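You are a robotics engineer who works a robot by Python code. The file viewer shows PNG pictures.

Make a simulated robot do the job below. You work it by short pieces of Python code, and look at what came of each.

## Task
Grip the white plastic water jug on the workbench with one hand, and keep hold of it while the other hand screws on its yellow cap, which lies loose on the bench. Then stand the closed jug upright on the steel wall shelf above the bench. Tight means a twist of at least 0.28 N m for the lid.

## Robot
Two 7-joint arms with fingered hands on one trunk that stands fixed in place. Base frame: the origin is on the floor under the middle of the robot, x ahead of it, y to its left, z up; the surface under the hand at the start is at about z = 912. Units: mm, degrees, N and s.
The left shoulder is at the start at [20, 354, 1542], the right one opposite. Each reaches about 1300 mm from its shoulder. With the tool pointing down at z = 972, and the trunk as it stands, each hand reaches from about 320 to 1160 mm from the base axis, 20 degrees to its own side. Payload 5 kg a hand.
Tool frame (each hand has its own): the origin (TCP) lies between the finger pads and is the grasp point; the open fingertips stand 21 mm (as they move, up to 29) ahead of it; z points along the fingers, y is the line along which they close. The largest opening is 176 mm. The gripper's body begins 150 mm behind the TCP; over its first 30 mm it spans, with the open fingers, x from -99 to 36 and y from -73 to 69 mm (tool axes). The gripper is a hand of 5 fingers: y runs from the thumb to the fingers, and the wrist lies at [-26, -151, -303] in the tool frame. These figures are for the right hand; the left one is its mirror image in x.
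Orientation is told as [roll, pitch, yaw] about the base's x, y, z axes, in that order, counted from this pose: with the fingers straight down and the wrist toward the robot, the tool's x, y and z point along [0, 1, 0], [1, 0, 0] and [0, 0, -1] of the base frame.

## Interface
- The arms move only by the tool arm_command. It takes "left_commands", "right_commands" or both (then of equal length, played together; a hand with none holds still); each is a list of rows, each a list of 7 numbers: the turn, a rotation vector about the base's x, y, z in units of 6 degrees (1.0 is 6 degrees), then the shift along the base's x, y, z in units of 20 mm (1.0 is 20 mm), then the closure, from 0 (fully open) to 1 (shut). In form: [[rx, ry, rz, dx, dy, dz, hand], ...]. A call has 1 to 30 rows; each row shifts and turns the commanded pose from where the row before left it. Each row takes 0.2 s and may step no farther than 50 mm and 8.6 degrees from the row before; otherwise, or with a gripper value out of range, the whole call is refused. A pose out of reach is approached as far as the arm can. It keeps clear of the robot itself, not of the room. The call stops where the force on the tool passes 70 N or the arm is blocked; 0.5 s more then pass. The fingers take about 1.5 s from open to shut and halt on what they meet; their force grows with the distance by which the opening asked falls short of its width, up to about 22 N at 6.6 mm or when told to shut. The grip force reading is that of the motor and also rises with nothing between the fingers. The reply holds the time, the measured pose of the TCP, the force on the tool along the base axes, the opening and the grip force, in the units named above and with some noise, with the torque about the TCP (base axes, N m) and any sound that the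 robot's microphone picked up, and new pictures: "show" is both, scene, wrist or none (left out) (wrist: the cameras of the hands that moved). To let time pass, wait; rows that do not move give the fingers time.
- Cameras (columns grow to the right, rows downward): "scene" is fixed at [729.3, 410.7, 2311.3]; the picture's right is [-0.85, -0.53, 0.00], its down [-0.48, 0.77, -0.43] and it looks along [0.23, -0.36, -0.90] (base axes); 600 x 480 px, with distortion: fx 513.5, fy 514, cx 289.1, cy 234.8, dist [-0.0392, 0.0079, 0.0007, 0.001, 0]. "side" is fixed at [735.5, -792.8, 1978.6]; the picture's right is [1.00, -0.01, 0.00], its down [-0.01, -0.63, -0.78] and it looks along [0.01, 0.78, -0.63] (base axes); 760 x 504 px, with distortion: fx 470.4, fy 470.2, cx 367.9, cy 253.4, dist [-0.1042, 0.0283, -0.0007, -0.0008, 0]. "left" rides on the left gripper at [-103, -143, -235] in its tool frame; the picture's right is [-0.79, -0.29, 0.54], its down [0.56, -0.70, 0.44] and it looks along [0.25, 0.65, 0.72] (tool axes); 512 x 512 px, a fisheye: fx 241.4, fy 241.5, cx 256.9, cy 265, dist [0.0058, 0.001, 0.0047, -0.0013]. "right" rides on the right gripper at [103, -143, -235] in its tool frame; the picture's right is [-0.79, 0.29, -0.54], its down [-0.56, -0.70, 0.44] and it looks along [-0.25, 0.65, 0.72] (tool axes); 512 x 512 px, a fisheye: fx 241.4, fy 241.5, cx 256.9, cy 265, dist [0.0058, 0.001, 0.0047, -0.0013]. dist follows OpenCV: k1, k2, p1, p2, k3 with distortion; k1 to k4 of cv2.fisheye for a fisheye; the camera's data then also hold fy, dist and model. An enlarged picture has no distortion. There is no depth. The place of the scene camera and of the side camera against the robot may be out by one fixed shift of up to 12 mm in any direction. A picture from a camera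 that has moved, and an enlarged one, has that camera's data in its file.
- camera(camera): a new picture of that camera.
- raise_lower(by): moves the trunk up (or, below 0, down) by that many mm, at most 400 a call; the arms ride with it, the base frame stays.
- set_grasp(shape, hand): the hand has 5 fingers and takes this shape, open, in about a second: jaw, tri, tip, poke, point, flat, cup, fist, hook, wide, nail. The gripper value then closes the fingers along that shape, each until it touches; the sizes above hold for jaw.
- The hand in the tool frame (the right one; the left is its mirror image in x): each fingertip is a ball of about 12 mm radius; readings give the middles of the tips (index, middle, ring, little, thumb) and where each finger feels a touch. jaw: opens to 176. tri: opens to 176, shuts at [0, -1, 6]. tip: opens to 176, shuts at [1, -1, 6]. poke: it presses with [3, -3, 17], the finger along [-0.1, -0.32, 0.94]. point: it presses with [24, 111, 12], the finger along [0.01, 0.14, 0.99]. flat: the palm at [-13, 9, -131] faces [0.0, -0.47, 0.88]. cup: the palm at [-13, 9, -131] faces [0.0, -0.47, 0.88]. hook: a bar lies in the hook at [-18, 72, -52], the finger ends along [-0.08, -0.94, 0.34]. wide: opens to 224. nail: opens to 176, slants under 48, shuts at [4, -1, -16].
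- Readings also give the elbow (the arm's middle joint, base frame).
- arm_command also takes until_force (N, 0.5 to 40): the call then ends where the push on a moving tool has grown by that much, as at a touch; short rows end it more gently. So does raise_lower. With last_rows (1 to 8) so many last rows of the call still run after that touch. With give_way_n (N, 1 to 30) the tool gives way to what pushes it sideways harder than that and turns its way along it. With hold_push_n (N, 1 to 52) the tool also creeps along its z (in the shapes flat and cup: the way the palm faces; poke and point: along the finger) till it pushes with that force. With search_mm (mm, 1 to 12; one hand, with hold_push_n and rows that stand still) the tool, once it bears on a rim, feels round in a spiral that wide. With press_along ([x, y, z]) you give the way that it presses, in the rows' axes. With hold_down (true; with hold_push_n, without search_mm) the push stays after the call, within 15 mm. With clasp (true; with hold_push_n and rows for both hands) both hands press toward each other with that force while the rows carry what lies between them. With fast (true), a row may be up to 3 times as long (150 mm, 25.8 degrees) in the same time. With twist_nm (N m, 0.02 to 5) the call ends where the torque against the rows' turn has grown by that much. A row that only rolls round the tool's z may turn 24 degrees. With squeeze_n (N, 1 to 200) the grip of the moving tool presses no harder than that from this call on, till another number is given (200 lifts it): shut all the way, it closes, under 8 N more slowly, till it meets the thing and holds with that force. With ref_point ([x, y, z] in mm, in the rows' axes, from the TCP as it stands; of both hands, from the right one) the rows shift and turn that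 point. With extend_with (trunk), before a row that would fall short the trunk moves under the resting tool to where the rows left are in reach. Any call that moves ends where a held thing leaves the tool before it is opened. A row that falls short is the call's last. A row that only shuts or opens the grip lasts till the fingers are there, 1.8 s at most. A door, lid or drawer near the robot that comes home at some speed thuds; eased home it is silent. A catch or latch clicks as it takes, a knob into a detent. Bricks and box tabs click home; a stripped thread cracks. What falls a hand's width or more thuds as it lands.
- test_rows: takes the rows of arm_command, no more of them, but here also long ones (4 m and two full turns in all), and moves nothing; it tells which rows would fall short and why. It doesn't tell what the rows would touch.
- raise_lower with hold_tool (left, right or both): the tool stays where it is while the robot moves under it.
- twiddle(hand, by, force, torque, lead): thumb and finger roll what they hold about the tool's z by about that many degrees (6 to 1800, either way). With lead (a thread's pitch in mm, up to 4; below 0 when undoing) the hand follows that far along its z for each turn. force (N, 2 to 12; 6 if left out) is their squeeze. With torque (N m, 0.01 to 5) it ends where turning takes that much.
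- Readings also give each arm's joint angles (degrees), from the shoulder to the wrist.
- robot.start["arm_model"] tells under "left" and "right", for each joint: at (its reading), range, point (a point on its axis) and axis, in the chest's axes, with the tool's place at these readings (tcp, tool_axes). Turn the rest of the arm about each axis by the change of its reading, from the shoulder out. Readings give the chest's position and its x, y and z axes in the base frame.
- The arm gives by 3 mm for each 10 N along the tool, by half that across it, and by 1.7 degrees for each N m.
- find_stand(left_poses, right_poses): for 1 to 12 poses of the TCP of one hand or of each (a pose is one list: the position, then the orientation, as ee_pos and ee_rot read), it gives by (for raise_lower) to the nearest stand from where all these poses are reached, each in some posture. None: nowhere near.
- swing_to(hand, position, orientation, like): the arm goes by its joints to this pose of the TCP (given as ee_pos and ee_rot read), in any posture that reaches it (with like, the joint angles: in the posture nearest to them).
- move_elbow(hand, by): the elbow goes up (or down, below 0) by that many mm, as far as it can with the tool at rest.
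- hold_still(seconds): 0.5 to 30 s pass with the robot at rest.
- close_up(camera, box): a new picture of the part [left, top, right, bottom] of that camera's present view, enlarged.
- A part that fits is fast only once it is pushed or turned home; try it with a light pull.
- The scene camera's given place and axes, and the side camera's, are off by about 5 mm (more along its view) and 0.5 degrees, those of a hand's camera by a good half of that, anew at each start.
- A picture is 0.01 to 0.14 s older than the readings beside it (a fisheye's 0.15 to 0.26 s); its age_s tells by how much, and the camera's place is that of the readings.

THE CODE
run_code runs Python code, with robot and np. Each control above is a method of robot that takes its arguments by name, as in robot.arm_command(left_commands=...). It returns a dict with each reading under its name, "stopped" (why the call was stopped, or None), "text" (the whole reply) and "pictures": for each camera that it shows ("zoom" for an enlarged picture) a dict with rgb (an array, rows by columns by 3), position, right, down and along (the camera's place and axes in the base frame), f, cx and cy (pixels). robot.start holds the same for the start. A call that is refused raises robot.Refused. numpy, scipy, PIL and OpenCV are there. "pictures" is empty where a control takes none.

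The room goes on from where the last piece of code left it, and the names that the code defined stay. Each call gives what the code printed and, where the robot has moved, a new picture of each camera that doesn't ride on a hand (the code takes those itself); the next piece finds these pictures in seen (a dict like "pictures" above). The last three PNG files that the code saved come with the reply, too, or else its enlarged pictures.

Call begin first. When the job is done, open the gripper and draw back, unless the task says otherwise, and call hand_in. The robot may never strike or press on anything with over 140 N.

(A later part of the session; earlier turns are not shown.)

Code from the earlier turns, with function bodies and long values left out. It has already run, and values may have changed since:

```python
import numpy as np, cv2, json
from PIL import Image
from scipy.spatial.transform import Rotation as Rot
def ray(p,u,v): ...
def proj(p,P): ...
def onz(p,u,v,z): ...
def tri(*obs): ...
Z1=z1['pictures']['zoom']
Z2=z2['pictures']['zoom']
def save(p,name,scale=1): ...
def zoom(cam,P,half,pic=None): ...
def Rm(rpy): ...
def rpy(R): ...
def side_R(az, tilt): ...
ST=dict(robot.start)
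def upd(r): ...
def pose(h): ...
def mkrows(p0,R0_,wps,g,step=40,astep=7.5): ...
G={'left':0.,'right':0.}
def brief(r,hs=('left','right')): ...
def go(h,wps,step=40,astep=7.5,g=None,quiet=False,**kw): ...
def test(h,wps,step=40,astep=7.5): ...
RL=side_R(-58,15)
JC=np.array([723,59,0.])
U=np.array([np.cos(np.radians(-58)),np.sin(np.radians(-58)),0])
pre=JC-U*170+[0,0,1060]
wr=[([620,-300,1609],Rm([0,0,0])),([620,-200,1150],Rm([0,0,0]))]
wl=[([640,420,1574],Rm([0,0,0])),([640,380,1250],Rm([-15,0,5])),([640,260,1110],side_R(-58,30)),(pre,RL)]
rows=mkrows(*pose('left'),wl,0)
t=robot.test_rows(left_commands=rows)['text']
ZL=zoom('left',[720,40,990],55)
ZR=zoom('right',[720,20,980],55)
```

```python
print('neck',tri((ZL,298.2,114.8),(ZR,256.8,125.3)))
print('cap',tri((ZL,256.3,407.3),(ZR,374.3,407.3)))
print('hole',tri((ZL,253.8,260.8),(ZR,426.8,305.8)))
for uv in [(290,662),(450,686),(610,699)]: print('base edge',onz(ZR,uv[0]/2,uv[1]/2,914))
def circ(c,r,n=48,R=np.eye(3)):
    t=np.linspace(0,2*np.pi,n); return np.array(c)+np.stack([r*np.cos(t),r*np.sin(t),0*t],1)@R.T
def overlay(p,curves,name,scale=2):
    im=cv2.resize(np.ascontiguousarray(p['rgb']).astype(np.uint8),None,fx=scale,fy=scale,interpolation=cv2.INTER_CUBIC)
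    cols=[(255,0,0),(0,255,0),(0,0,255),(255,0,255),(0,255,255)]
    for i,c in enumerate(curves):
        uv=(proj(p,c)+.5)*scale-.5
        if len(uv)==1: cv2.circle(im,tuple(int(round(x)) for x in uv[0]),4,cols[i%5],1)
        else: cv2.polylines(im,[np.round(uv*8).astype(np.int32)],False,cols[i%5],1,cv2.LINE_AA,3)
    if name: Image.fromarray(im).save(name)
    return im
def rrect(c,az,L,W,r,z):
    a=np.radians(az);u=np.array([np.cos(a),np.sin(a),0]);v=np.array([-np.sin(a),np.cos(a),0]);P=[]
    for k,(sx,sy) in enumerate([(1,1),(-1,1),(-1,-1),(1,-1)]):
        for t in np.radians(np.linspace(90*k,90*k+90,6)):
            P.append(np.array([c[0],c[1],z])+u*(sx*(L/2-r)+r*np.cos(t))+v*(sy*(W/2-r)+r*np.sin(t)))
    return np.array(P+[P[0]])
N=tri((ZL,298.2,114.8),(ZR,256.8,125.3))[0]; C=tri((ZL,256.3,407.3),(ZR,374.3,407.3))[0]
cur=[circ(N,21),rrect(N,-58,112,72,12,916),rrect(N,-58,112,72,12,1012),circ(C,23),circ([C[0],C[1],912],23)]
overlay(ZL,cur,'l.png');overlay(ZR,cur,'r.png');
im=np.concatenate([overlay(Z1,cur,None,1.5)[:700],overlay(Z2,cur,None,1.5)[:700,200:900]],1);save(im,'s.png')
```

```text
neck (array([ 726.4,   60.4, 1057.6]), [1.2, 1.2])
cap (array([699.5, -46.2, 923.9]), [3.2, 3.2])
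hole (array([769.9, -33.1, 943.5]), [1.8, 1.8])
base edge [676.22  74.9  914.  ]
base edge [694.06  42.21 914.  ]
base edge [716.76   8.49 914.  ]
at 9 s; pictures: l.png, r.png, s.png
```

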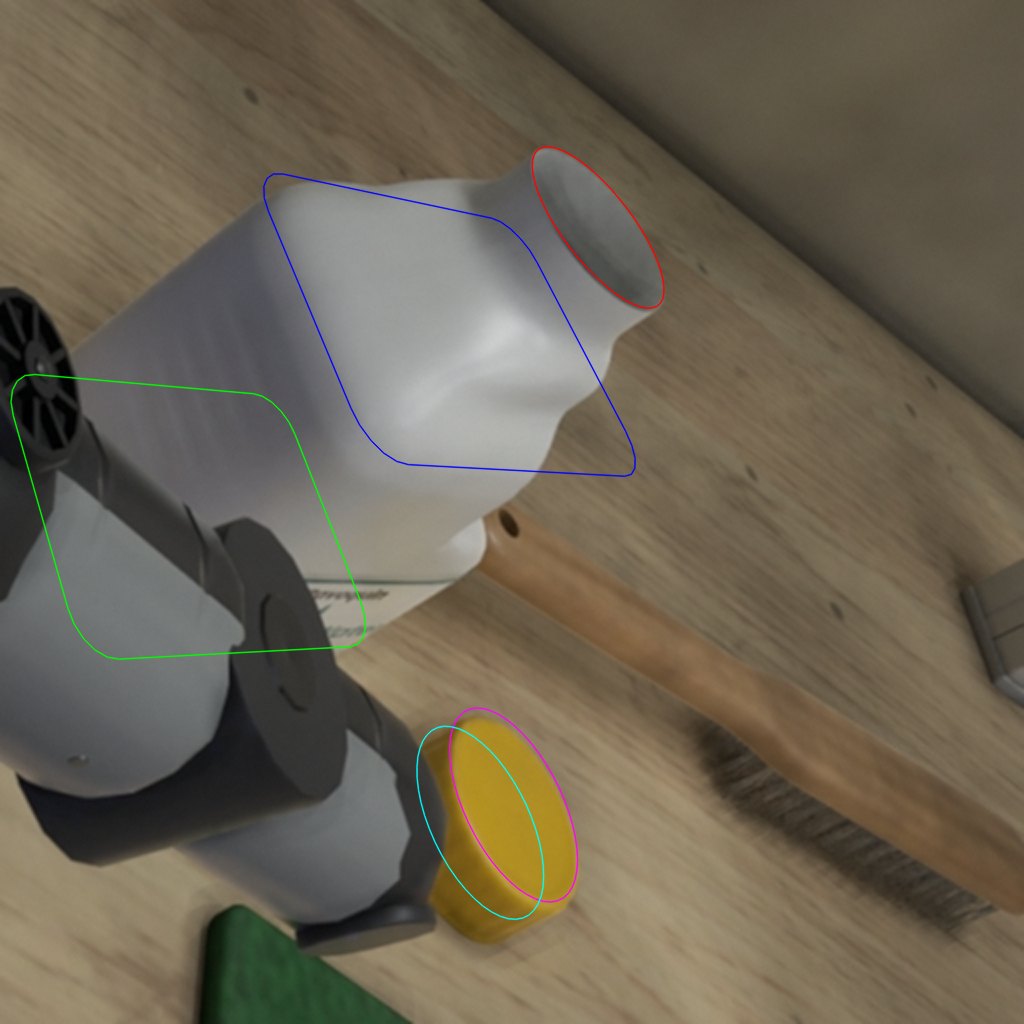

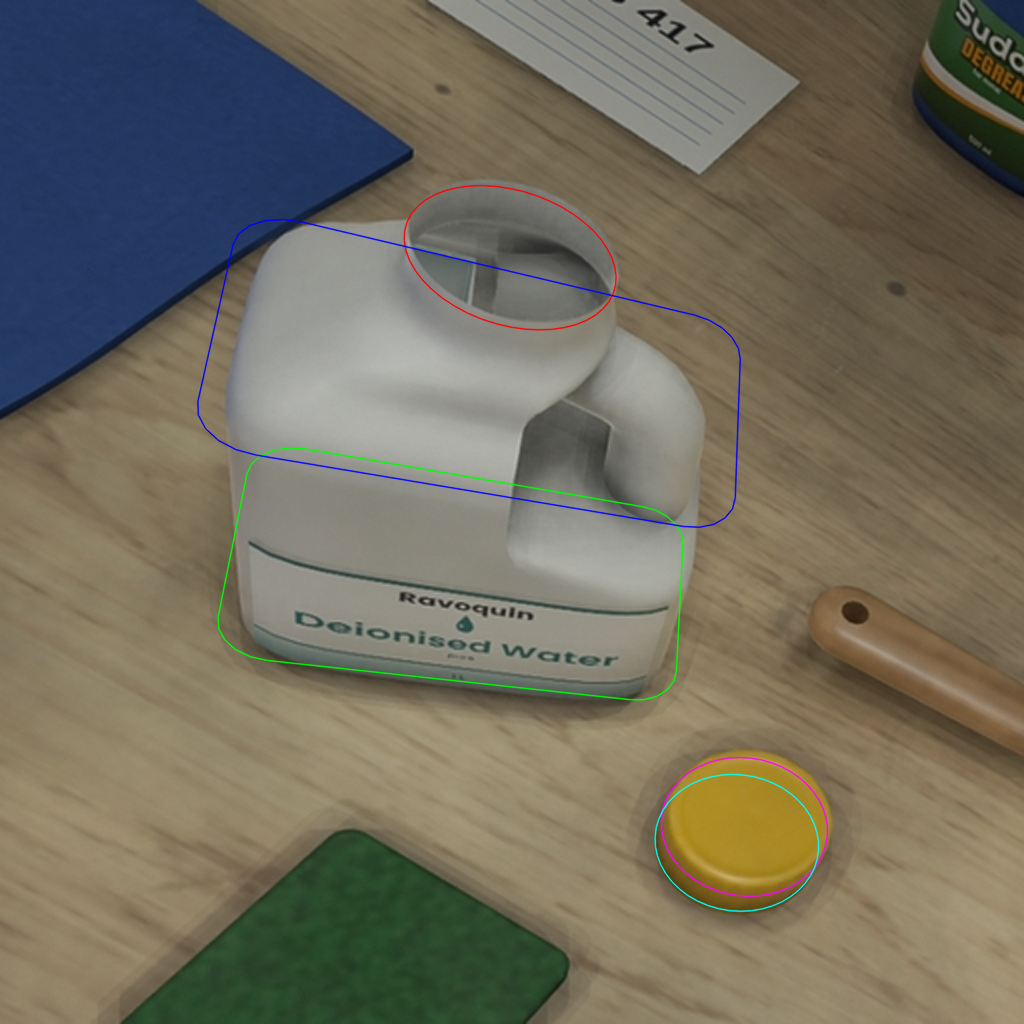

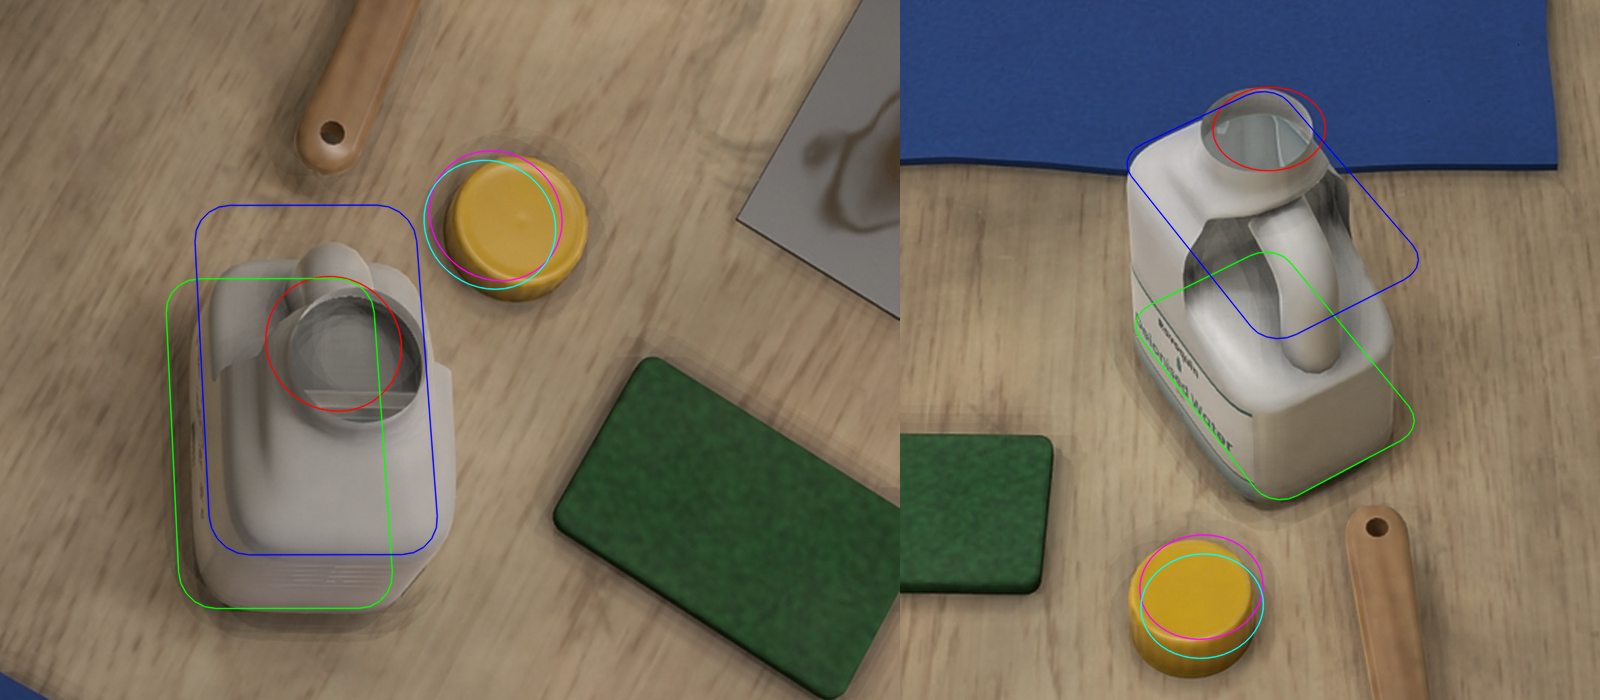

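```python
def grip(h,g,n=1,**kw):
    G[h]=g
    return upd(robot.arm_command(**{h+'_commands':[[0,0,0,0,0,0,g]]*n},**kw))
r=upd(robot.set_grasp(shape='tri',hand='right'));print(r['text'])
for g in (0.4,0.55,0.65,0.74):
    r=grip('right',g,2);print(g,r['right_grip_width'],r['right_fingertips'],r['right_ee_pos'])
b=robot.camera(camera='right')['pictures']['right'];save(b,'r.png',1.5)
z=zoom('side',[620,-200,1200],70);save(z,'s.png')
for g in (0.3,0.45,0.6):
    r=grip('left',g,2);print(g,r['left_grip_width'],r['left_fingertips'],r['left_ee_pos'])
r=grip('left',0.25,2)
```

```text
time: 10.2
left_ee_pos: [630.7, 204.0, 1061.6]
left_ee_rot: [-75.0, -0.2, 32.3]
left_contact_force: [0.1, 0.3, 0.4]
left_torque: [-0.01, -0.03, 0.05]
left_grip_width: 175.8
left_gripper_force: 0.2
left_shape: jaw
left_fingertips: [[-10.7, 99.3, 6.3], [18.6, 100.2, 6.6], [47.6, 101.5, -0.3], [74.6, 97.7, -32.2], [0.1, -101.2, 4.2]]
left_joint angles: [-15.0, 36.3, -23.4, 123.4, -26.0, -21.3, 132.7]
left_elbow: [-55.5, 637.3, 1133.5]
right_ee_pos: [617.0, -197.5, 1148.4]
right_ee_rot: [-0.1, -0.1, -0.1]
right_contact_force: [-0.8, -0.4, 0.6]
right_torque: [-0.02, -0.04, -0.01]
right_grip_width: 174.1
right_gripper_force: 0.0
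right_shape: tri
right_fingertips: [[14.4, 100.3, 5.8], [-14.8, 100.8, 7.1], [-44.2, -12.8, -92.0], [-65.5, -14.1, -98.3], [0.3, -101.5, 4.4]]
right_joint angles: [80.8, 45.1, -91.5, 132.9, -138.3, 87.6, -90.7]
right_elbow: [394.6, -683.1, 1479.1]
trunk travel left (down, up): [-700.0, 101.0]
chest position: [21.3, -0.2, 1538.6]
chest axes: [[0.9999, -0.0001, -0.0159], [0.0001, 1.0, 0.0], [0.0159, 0.0, 0.9999]]
0.4 105.3 [[15.6, 64.1, 7.0], [-14.8, 64.3, 7.6], [-42.3, -12.9, -97.1], [-62.4, -13.7, -108.7], [0.0, -66.2, 5.2]] [616.5, -197.4, 1150.8]
0.55 77.7 [[14.5, 52.4, 6.5], [-15.0, 52.8, 7.6], [-42.3, -12.9, -97.1], [-62.4, -13.7, -108.7], [-0.5, -53.3, 6.0]] [617.4, -197.5, 1150.1]
0.65 60.5 [[14.8, 43.0, 7.2], [-15.2, 42.6, 7.4], [-43.6, -11.8, -97.0], [-62.4, -13.7, -108.7], [0.5, -43.4, 5.1]] [617.5, -197.5, 1150.1]
0.74 45.7 [[15.2, 34.4, 7.3], [-15.1, 34.6, 6.9], [-43.6, -11.8, -97.0], [-62.4, -13.7, -108.7], [0.0, -36.5, 5.2]] [617.4, -197.5, 1150.1]
0.3 123.0 [[-9.7, 74.0, 6.7], [18.7, 73.5, 6.8], [47.8, 75.9, 0.3], [73.9, 72.8, -21.4], [-0.1, -74.9, 5.6]] [627.8, 205.0, 1062.6]
0.45 95.6 [[-9.1, 59.7, 7.3], [18.7, 61.1, 7.0], [47.8, 62.6, -0.1], [73.7, 64.8, -21.4], [0.0, -61.2, 5.1]] [628.0, 204.9, 1062.3]
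0.6 69.8 [[-9.8, 46.8, 7.5], [19.2, 47.4, 7.0], [48.2, 48.0, 0.5], [73.8, 52.1, -20.9], [0.2, -49.0, 5.2]] [628.0, 204.9, 1062.4]
at 23 s; pictures: scene, side, r.png, s.png
```

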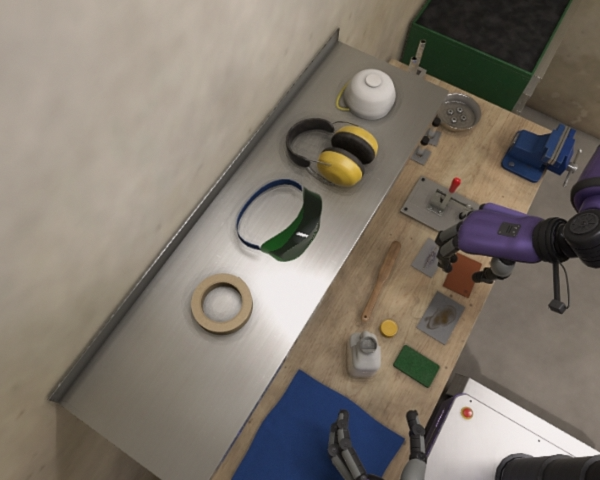

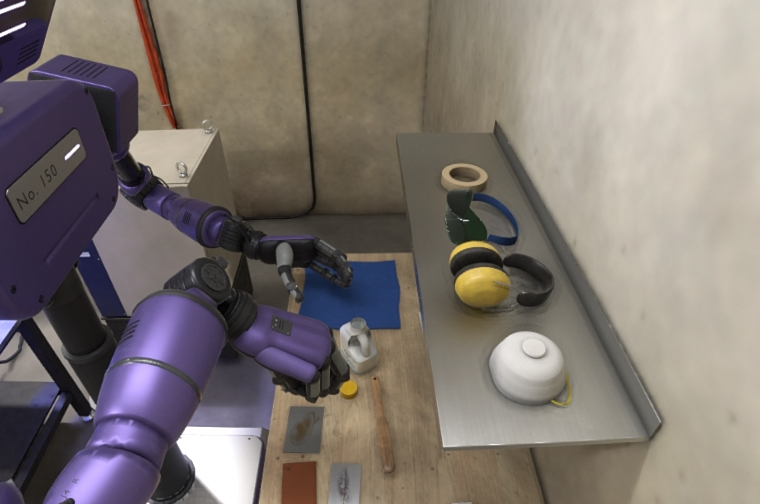

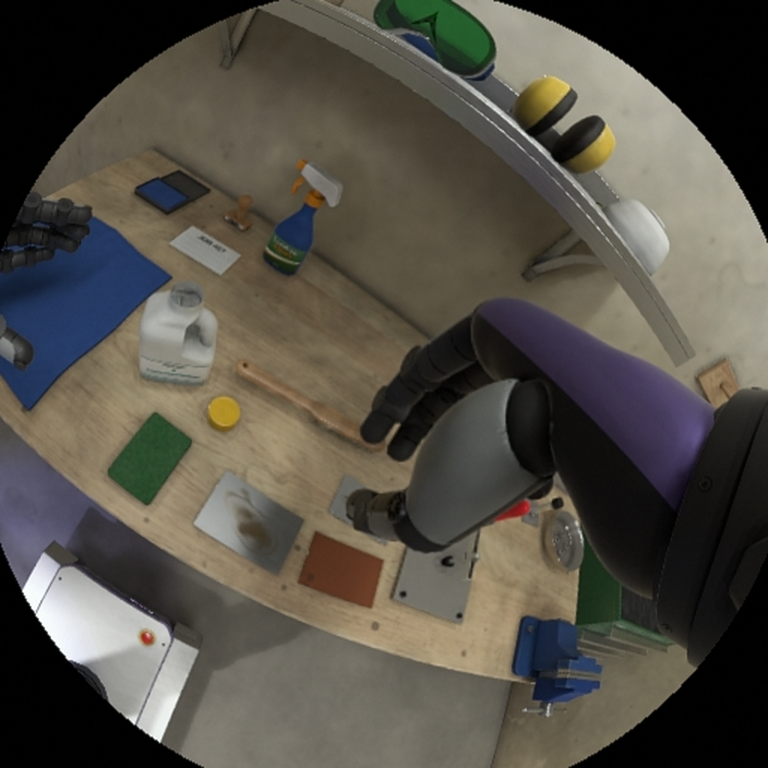

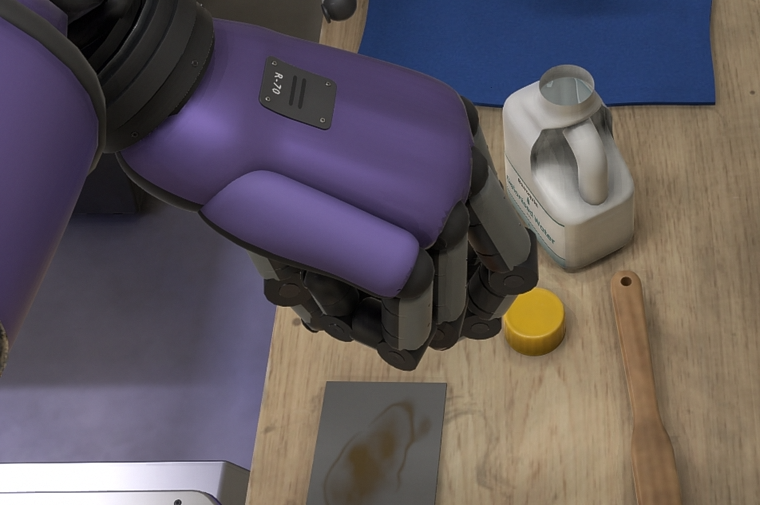

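```python
for uv in [(854,612),(940,655),(1020,700)]: print('brush',onz(ZR,uv[0]/2,uv[1]/2,943))
def fine(h,p,R,tol=0.7,n=3,**kw):
    for i in range(n):
        p0,R1=pose(h)
        if np.linalg.norm(p0-p)<tol and np.degrees(Rot.from_matrix(R@R1.T).magnitude())<0.35: break
        r=go(h,[(p,R)],quiet=True,**kw)
        if r['stopped']: print(r['stopped']);break
    brief({},(h,))
grip('right',0.63,1)
RC=Rm([0,0,-52])
w=[([680,-80,1100],RC),([698,-48,1070],RC)]
test('right',w)
go('right',w)
fine('right',np.array([698,-48,1070.]),RC)
a=robot.camera(camera='left')['pictures']['left'];b=robot.camera(camera='right')['pictures']['right']
save(a,'l.png',1.5);save(b,'r.png',1.5)
ZR2=zoom('right',[705,-20,950],55,b);save(ZR2,'z.png',2)
```

```text
brush [772.29 -32.39 943.  ]
brush [776.55 -61.39 943.  ]
brush [778.98 -90.39 943.  ]
9 every row is in reach
right fingertips at the last pose, as now bent (base frame): [[737.0, -76.0, 1064.0], [713.0, -94.0, 1064.0], [656.0, -67.0, 1168.0], [638.0, -78.0, 1179.0], [669.0, -13.0, 1066.0]]
t 26.1 stopped: None
right pos [696.5, -51.2, 1071.8] rot [0.1, -0.1, -52.1] F [0.1, -0.5, 0.3] T [0.09, -0.05, 0.01] w 63.9 gf 0.0 
   q [85.2, 8.6, -102.9, 96.1, -120.5, 106.1, -39.6] elb [518.5, -392.3, 1489.8]
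{"right joints allow a turn about the tool's z of": [240.0, -110.0]}
t None stopped: None
right pos [698.3, -46.4, 1071.3] rot [0.2, -0.1, -51.9] F [0.6, -0.5, 0.6] T [-0.01, -0.01, 0.03] w 63.9 gf 0.0 
   q [85.2, 8.5, -102.9, 95.8, -120.6, 105.8, -39.8] elb [515.2, -392.8, 1488.1]
at 28 s; pictures: scene, side, l.png, r.png, z.png
```

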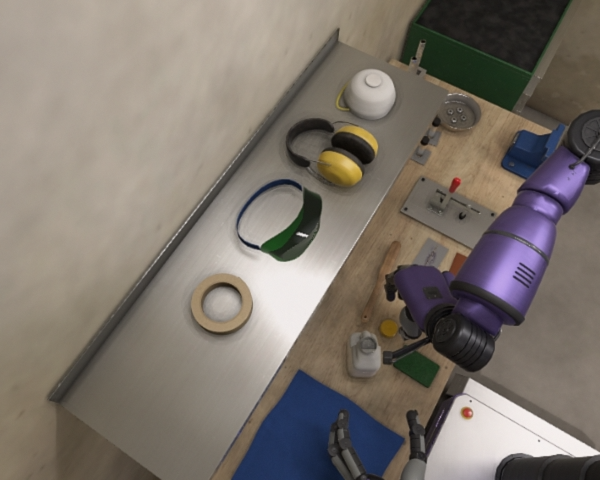

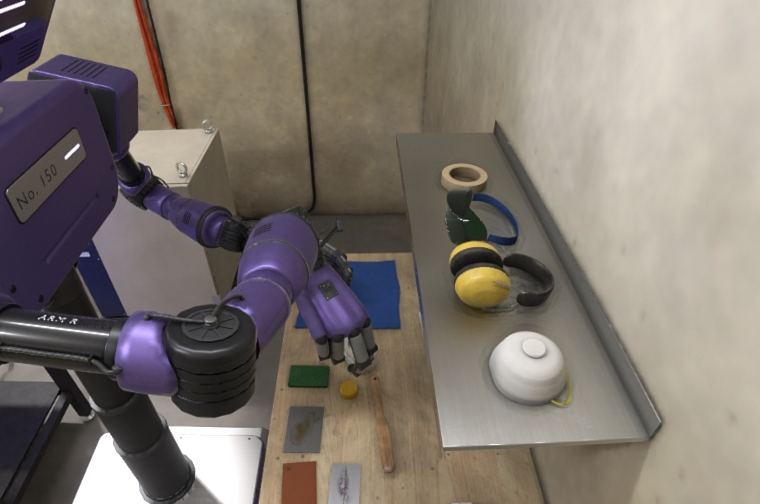

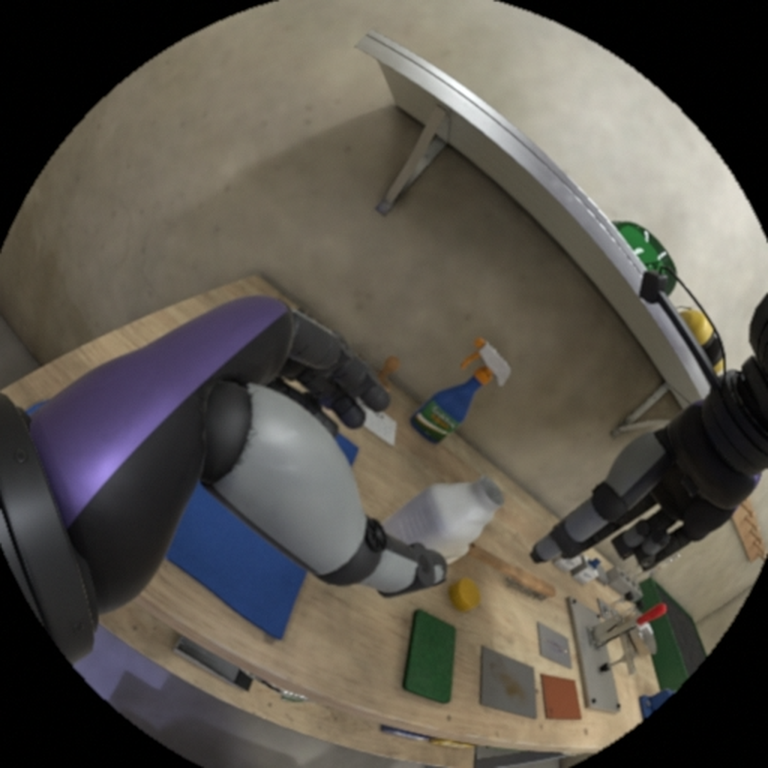

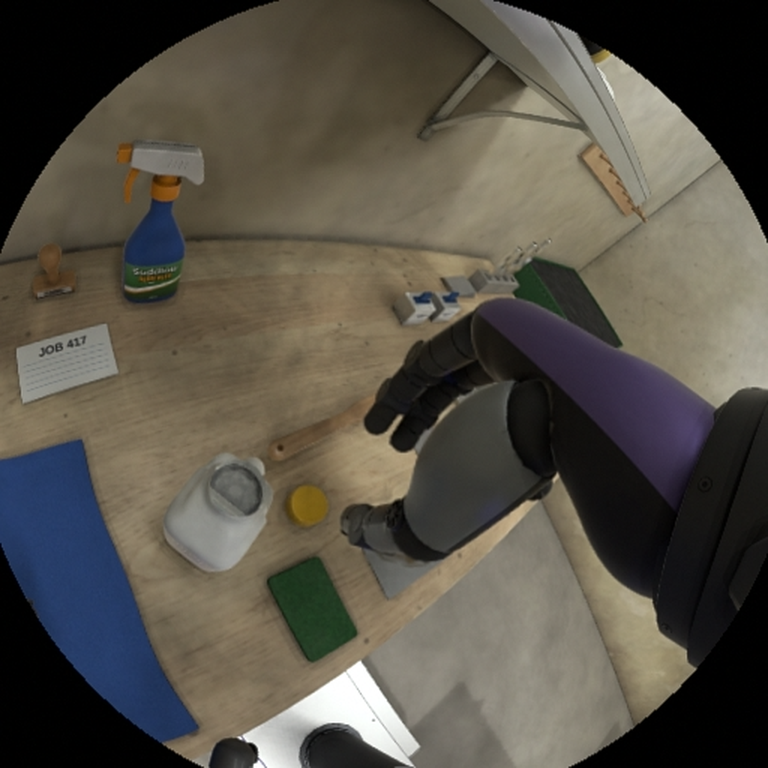

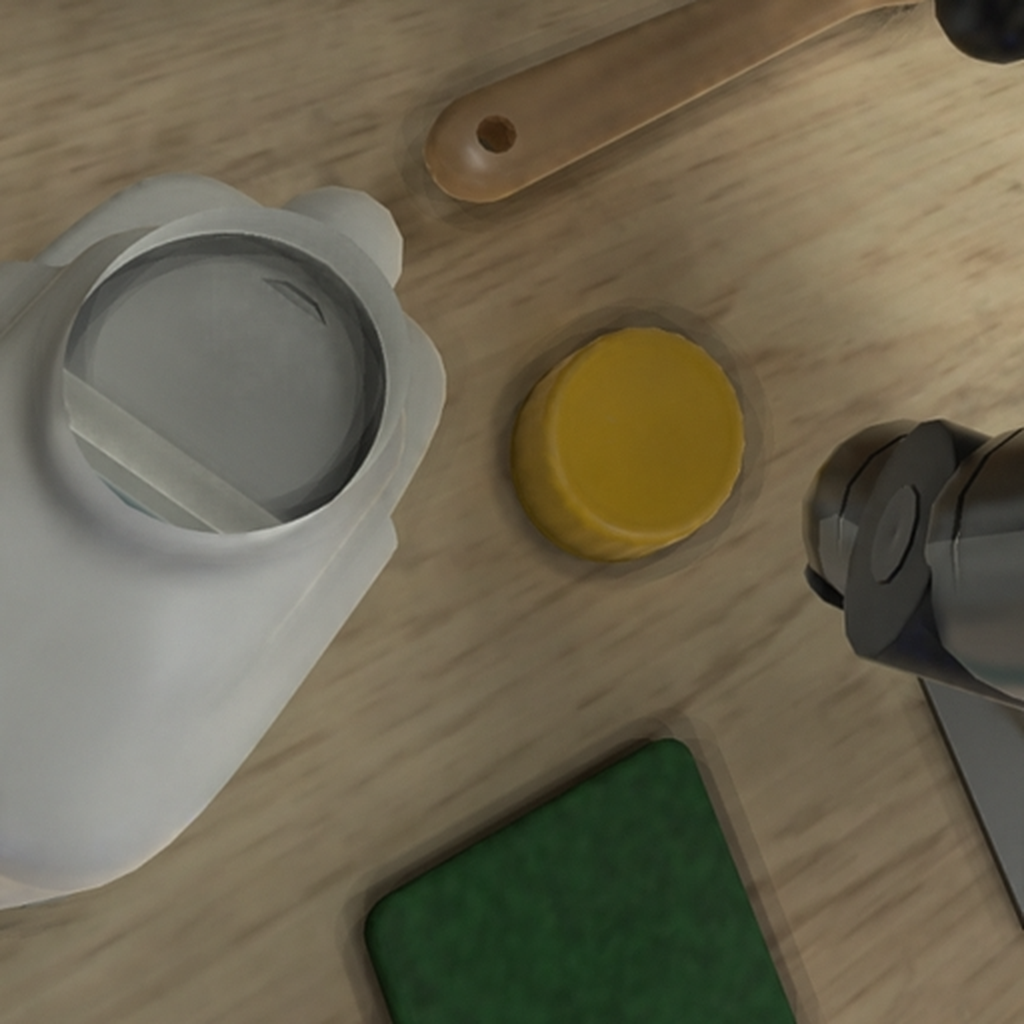

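```python
h=lambda u,v:((u+.5)/2-.5,(v+.5)/2-.5)
print('cap RR',tri((ZR,*h(749,815)),(ZR2,*h(645,433))),'all',tri((ZR,*h(749,815)),(ZR2,*h(645,433)),(ZL,*h(513,815))))
print('neck RR',tri((ZR,*h(514,251)),(ZR2,*h(237,371))),'all',tri((ZR,*h(514,251)),(ZR2,*h(237,371)),(ZL,*h(597,230))))
print('hole',tri((ZR,*h(854,612)),(ZR2,*h(496,134))))
print('sponge',tri((ZR,*h(568,965)),(ZR2,*h(678,739))),tri((ZR,*h(347,829)),(ZR2,*h(366,925))))
zs=zoom('scene',[690,-20,1120],60);save(zs,'s.png',1.5)
zl=zoom('left',[680,-20,1130],90);save(zl,'l.png',1.5)
```

```text
cap RR (array([703.3, -45.1, 923.7]), [0.4, 0.4]) all (array([701.7, -46.7, 921.9]), [2.6, 1.9, 4.2])
neck RR (array([ 728.4,   61.8, 1056.7]), [0.1, 0.1]) all (array([ 727.5,   60.9, 1056.9]), [0.8, 1.3, 1.9])
hole (array([772.1, -32.3, 943.4]), [0.1, 0.1])
sponge (array([643.6, -31.9, 908.5]), [0.7, 0.7]) (array([645.6,  35.1, 908.8]), [0.3, 0.3])
at 28 s; pictures: s.png, l.png
```

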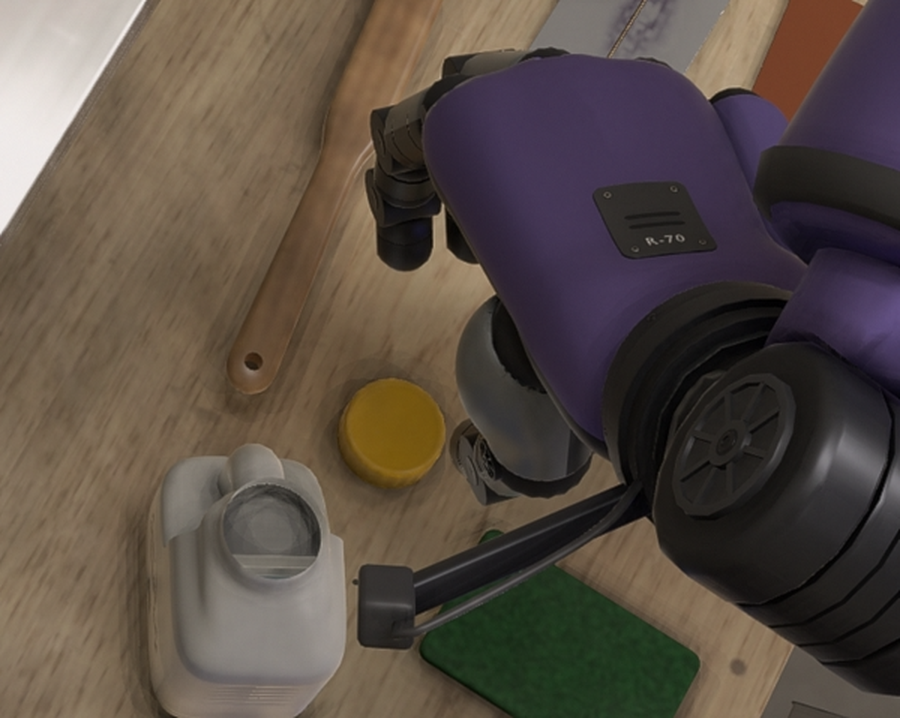

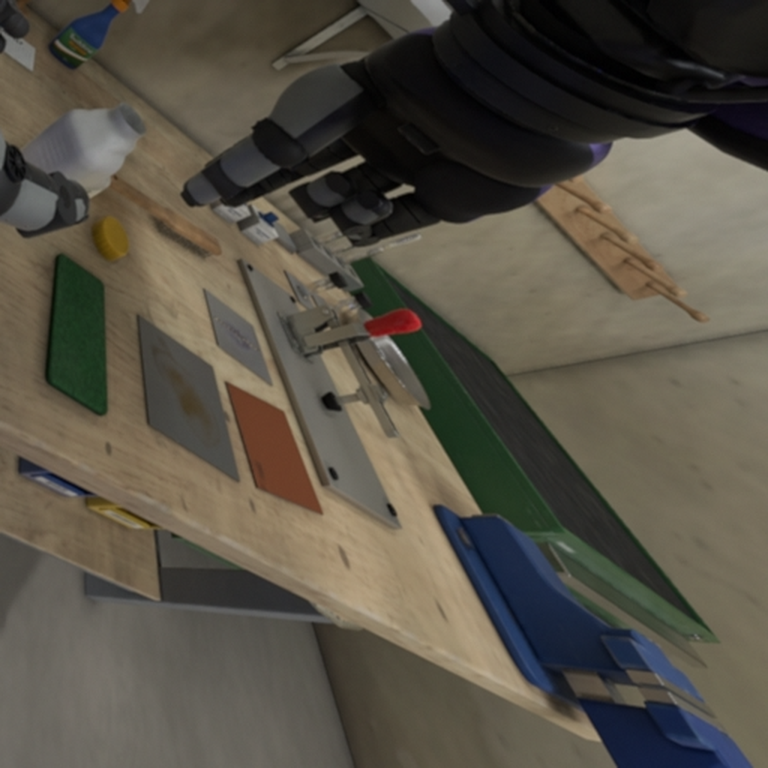

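```python
r=go('right',[([701,-46,1010],RC)],step=20)
r=go('right',[([701,-46,948],RC)],step=6,until_force=4)
fine('right',np.array([701,-46,948.]),RC)
b=robot.camera(camera='right')['pictures']['right'];save(b,'r.png',1.5)
ZR3=zoom('right',[701,-46,930],55,b)
overlay(ZR3,[circ([701,-46,923],23),circ([703.3,-45.1,923.7],23)],'z.png');
zl=zoom('left',[701,-46,950],40);overlay(zl,[circ([701,-46,923],23)],'l.png',1.5);
```

```text
t 29.3 stopped: None
right pos [700.5, -47.2, 1010.1] rot [-0.1, 0.1, -52.0] F [-0.2, -0.2, 0.1] T [0.01, -0.01, 0.03] w 63.9 gf 0.1 
   q [81.7, 7.4, -106.0, 92.4, -123.6, 102.2, -39.3] elb [513.4, -382.6, 1459.5]
{"right joints allow a turn about the tool's z of": [240.0, -110.0]}
t 32.2 stopped: None
right pos [701.5, -45.6, 947.1] rot [0.0, 0.1, -52.0] F [-0.6, 0.6, 0.5] T [-0.04, 0.02, -0.01] w 63.9 gf 0.1 
   q [78.1, 5.9, -109.0, 88.1, -126.6, 98.4, -38.8] elb [506.0, -370.7, 1422.5]
{"right joints allow a turn about the tool's z of": [270.0, -110.0]}
t None stopped: None
right pos [700.8, -44.3, 946.0] rot [0.1, 0.1, -52.0] F [0.2, -0.9, -1.4] T [-0.04, 0.03, 0.01] w 63.9 gf 0.0 
   q [78.1, 5.8, -108.9, 88.0, -126.4, 98.4, -38.8] elb [506.5, -370.7, 1423.8]
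at 34 s; pictures: scene, side, r.png, z.png, l.png
```

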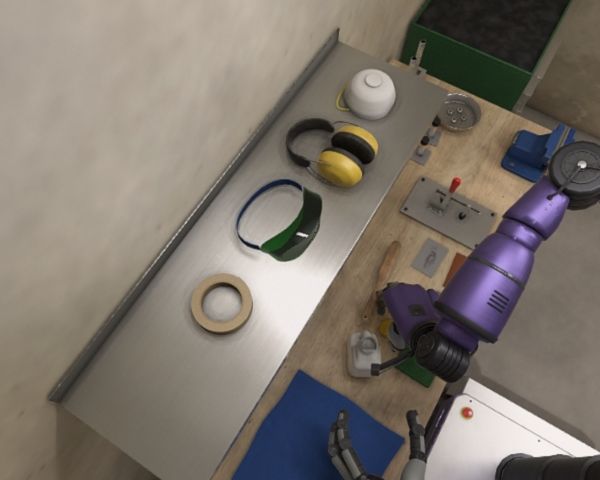

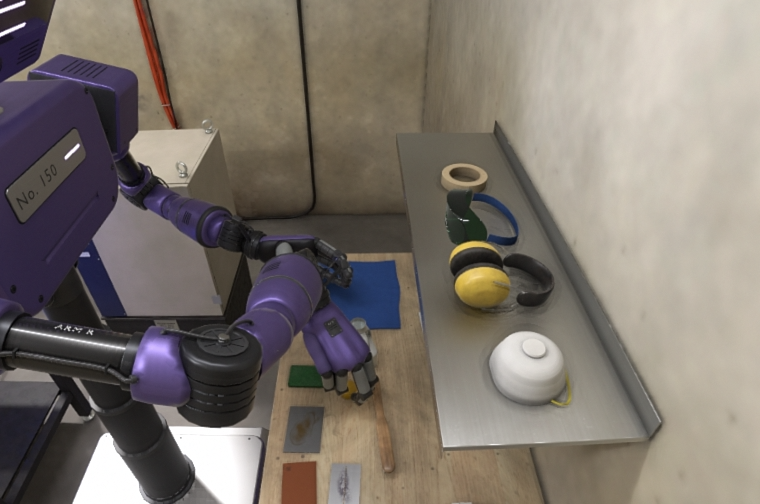

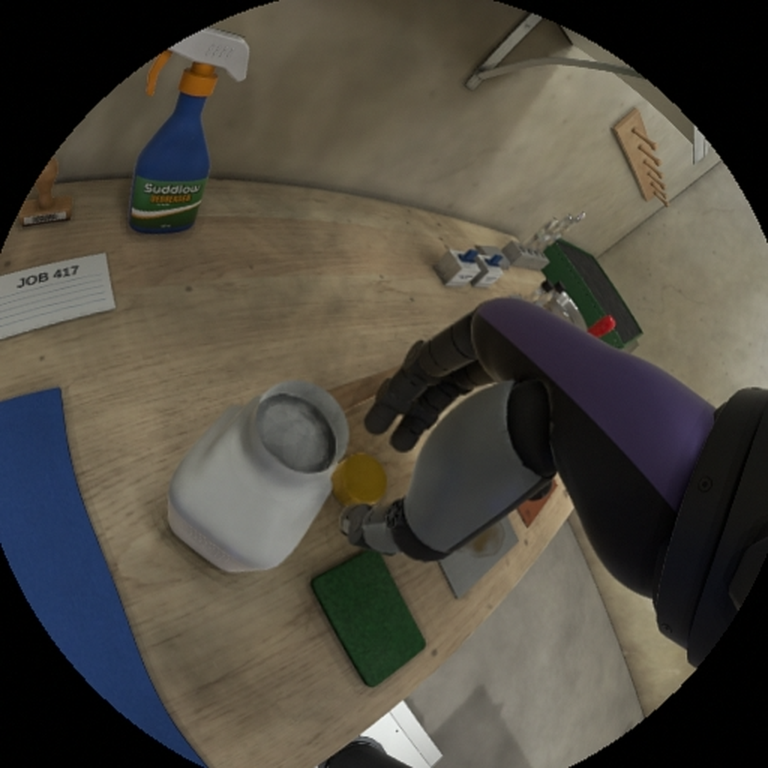

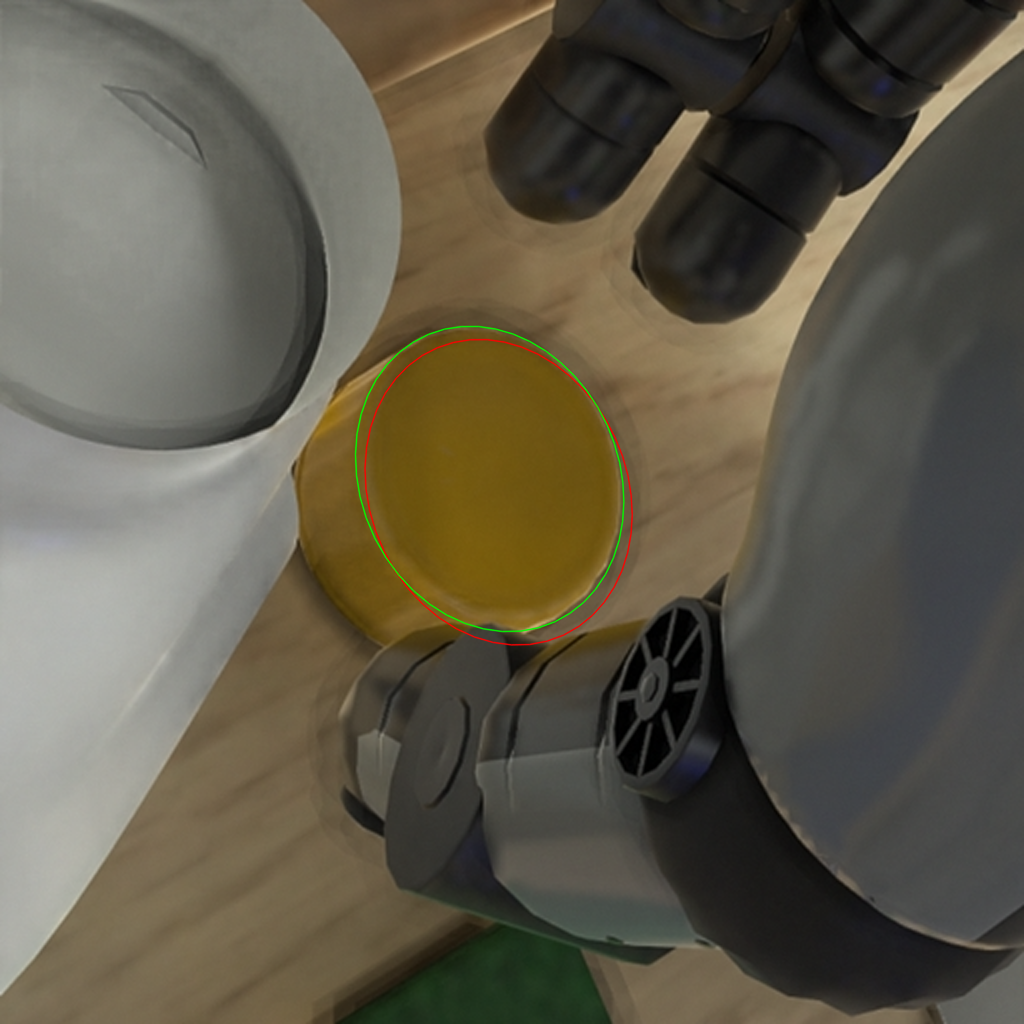

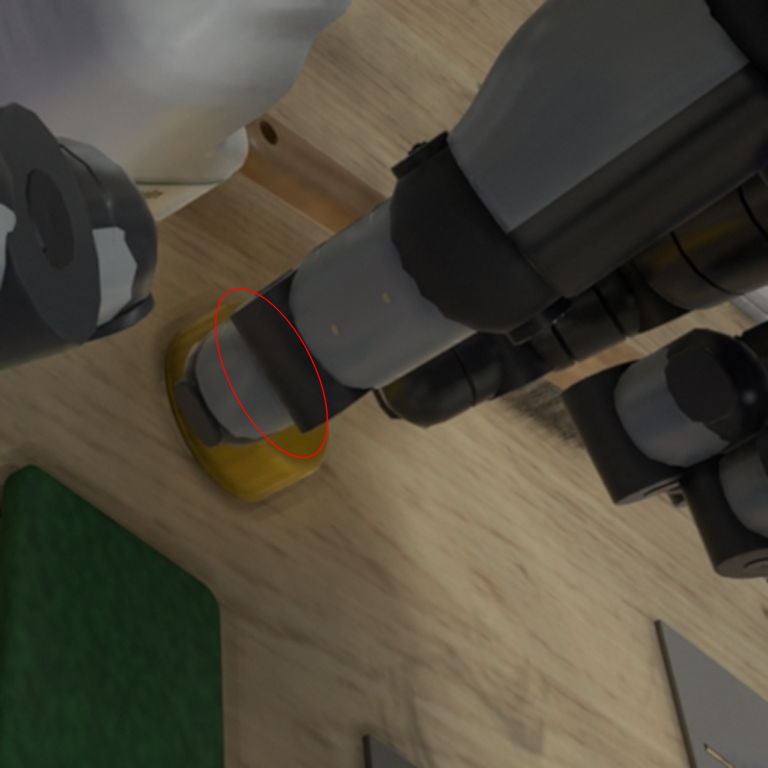

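```python
def rel(h,d,n,rv=(0,0,0),g=None,quiet=False,tail=0,**kw):
    if g is not None: G[h]=g
    row=[*(np.array(rv,float)/n/6).tolist(),*(np.array(d,float)/n/20).tolist(),G[h]]
    r=upd(robot.arm_command(**{h+'_commands':[row]*n+[[0,0,0,0,0,0,G[h]]]*tail},**kw))
    if not quiet: brief(r,(h,))
    return r
r=rel('right',[0.5,-1,-16],5,until_force=3)
if not r['stopped']:
    r=rel('right',[0,0,-18],15,until_force=2.5)
print(r['text'])
b=robot.camera(camera='right')['pictures']['right']
ZR3=zoom('right',[701,-46,920],55,b);save(ZR3,'z.png',1.5)
```

```text
t 35.5 stopped: None
right pos [701.4, -43.5, 931.7] rot [0.1, 0.0, -52.0] F [0.0, 0.3, 0.6] T [-0.02, 0.01, 0.01] w 63.9 gf 0.1 
   q [77.1, 5.2, -109.6, 86.6, -127.2, 97.4, -38.8] elb [507.6, -366.7, 1418.6]
{"right joints allow a turn about the tool's z of": [270.0, -120.0]}
t 38.1 stopped: stopped in row 11 (right hand): the force on the tool changed by as much as was asked; the commanded pose now lies on the row's line, as far along as the tool got
right pos [701.1, -45.0, 921.7] rot [0.2, 0.0, -52.0] F [0.4, 0.1, 0.1] T [-0.02, -0.01, 0.01] w 64.5 gf 0.1 
   q [76.6, 5.2, -110.1, 86.2, -127.6, 96.8, -38.5] elb [505.2, -363.2, 1412.6]
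{"right joints allow a turn about the tool's z of": [270.0, -120.0], 'stopped in row 11 (right hand)': "the force on the tool changed by as much as was asked; the commanded pose now lies on the row's line, as far along as the tool got"}
time: 38.1
left_ee_pos: [627.7, 204.5, 1062.5]
left_ee_rot: [-75.0, -0.2, 32.3]
left_contact_force: [-0.3, -1.3, -0.2]
left_torque: [0.0, 0.0, -0.02]
left_grip_width: 131.5
left_gripper_force: 0.0
left_shape: jaw
left_fingertips: [[-9.9, 77.3, 6.4], [19.3, 77.5, 6.3], [48.2, 78.6, 0.8], [75.5, 81.5, -23.0], [-0.3, -80.1, 5.5]]
left_joint angles: [-15.2, 36.4, -23.3, 123.6, -26.0, -21.3, 132.7]
left_elbow: [-54.2, 638.9, 1136.0]
right_ee_pos: [701.1, -45.0, 921.7]
right_ee_rot: [0.2, 0.0, -52.0]
right_contact_force: [0.4, 0.1, 0.1]
right_torque: [-0.02, -0.01, 0.01]
right_grip_width: 64.5
right_gripper_force: 0.1
right_shape: tri
right_fingertips: [[14.4, 45.1, 7.1], [-14.8, 45.5, 6.7], [-43.6, -11.8, -97.0], [-64.2, -13.9, -108.3], [0.5, -46.7, 4.3]]
right_joint angles: [76.6, 5.2, -110.1, 86.2, -127.6, 96.8, -38.5]
right_elbow: [505.2, -363.2, 1412.6]
right joints allow a turn about the tool's z of: [270.0, -120.0]
trunk travel left (down, up): [-698.0, 103.0]
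chest position: [23.0, -0.5, 1539.4]
chest axes: [[0.9999, 0.0, -0.0159], [0.0, 1.0, -0.0002], [0.0159, 0.0002, 0.9999]]
stopped in row 11 (right hand): the force on the tool changed by as much as was asked; the commanded pose now lies on the row's line, as far along as the tool got
at 38 s; pictures: scene, side, z.png
```

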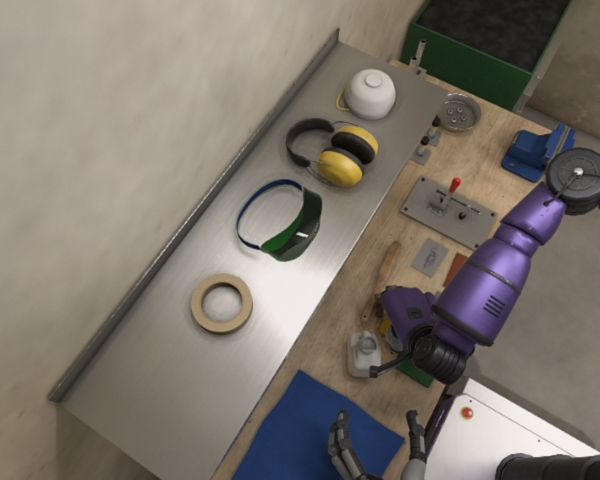

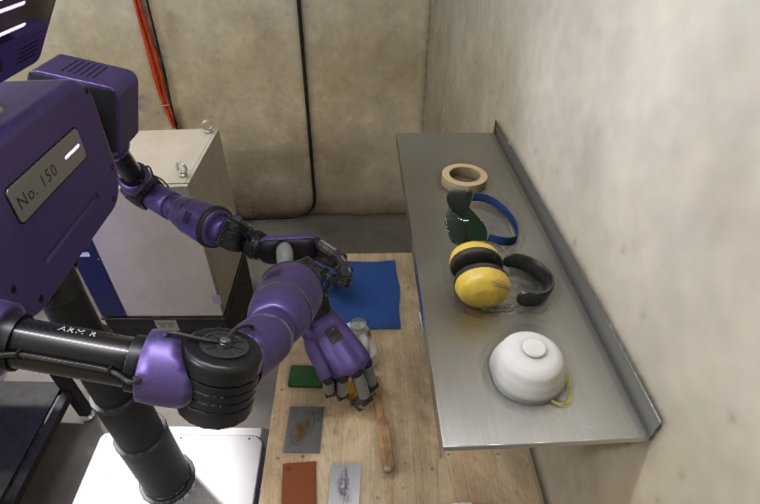

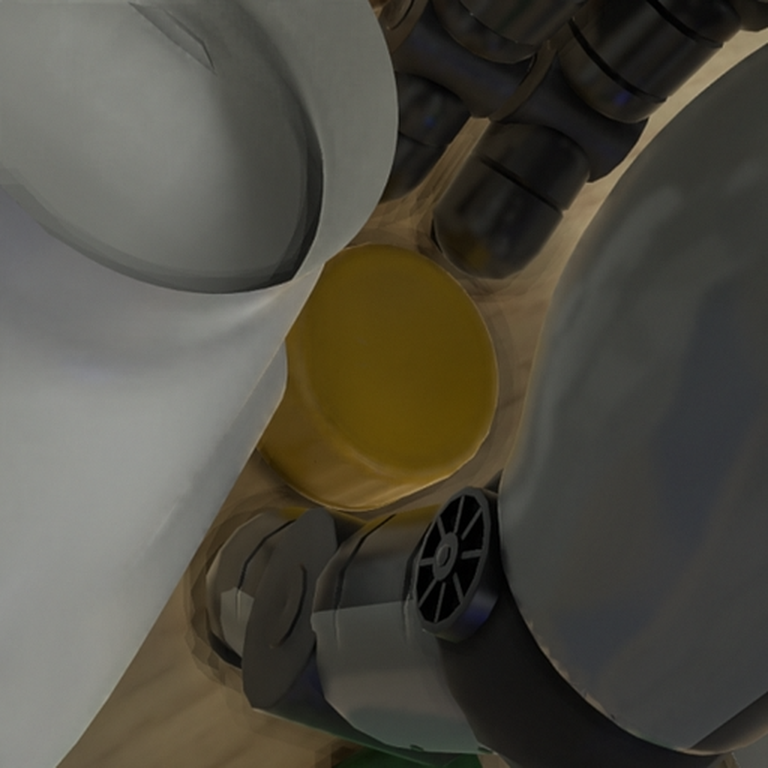

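```python
r=rel('right',[0,0,1.5],1,tail=1)
r=grip('right',0.72,2)
r=grip('right',1.0,4,squeeze_n=10)
print(r['text'])
b=robot.camera(camera='right')['pictures']['right']
ZR3=zoom('right',[701,-46,920],55,b);save(ZR3,'z.png',1.5)
```

```text
t 38.7 stopped: None
right pos [700.0, -44.4, 923.1] rot [0.2, 0.0, -52.0] F [-0.5, -0.5, -0.2] T [0.0, 0.03, -0.03] w 64.5 gf 0.0 
   q [76.7, 5.1, -110.1, 86.2, -127.5, 96.9, -38.5] elb [501.9, -361.7, 1410.5]
{"right joints allow a turn about the tool's z of": [270.0, -120.0]}
time: 41.4
left_ee_pos: [627.8, 204.4, 1062.4]
left_ee_rot: [-75.0, -0.2, 32.3]
left_contact_force: [-0.1, 0.2, 0.6]
left_mean force: [0.0, -0.05, 0.12]
left_torque: [-0.04, 0.08, -0.02]
left_grip_width: 131.5
left_gripper_force: 0.1
left_shape: jaw
left_fingertips: [[-9.9, 77.3, 6.4], [19.3, 77.5, 6.3], [48.2, 78.6, 0.8], [75.5, 81.5, -23.0], [-0.3, -80.1, 5.5]]
left_joint angles: [-15.2, 36.4, -23.2, 123.6, -26.0, -21.3, 132.7]
left_elbow: [-55.0, 636.6, 1134.4]
right_ee_pos: [700.0, -44.4, 923.1]
right_ee_rot: [0.2, 0.1, -52.0]
right_contact_force: [0.9, 1.1, -0.4]
right_mean force: [0.2, -0.05, 0.39]
right_torque: [0.01, -0.03, -0.04]
right_grip_width: 43.5
right_gripper_force: 10.1
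right_shape: tri
right_fingertips: [[15.5, 32.9, 6.1], [-14.8, 33.5, 5.2], [-44.1, -8.0, -114.1], [-64.8, -9.0, -123.5], [1.1, -32.1, 5.1]]
right_touch: [[9.0, 24.9, 4.7], [-11.7, 24.2, 5.9], -, -, [-1.4, -21.6, 4.2]]
right_joint angles: [76.7, 5.1, -110.1, 86.2, -127.5, 96.9, -38.6]
right_elbow: [501.9, -361.7, 1410.5]
right joints allow a turn about the tool's z of: [270.0, -120.0]
trunk travel left (down, up): [-698.0, 103.0]
chest position: [23.1, -0.6, 1539.4]
chest axes: [[0.9999, 0.0, -0.016], [0.0, 1.0, -0.0001], [0.016, 0.0001, 0.9999]]
at 41 s; pictures: scene, side, z.png
```

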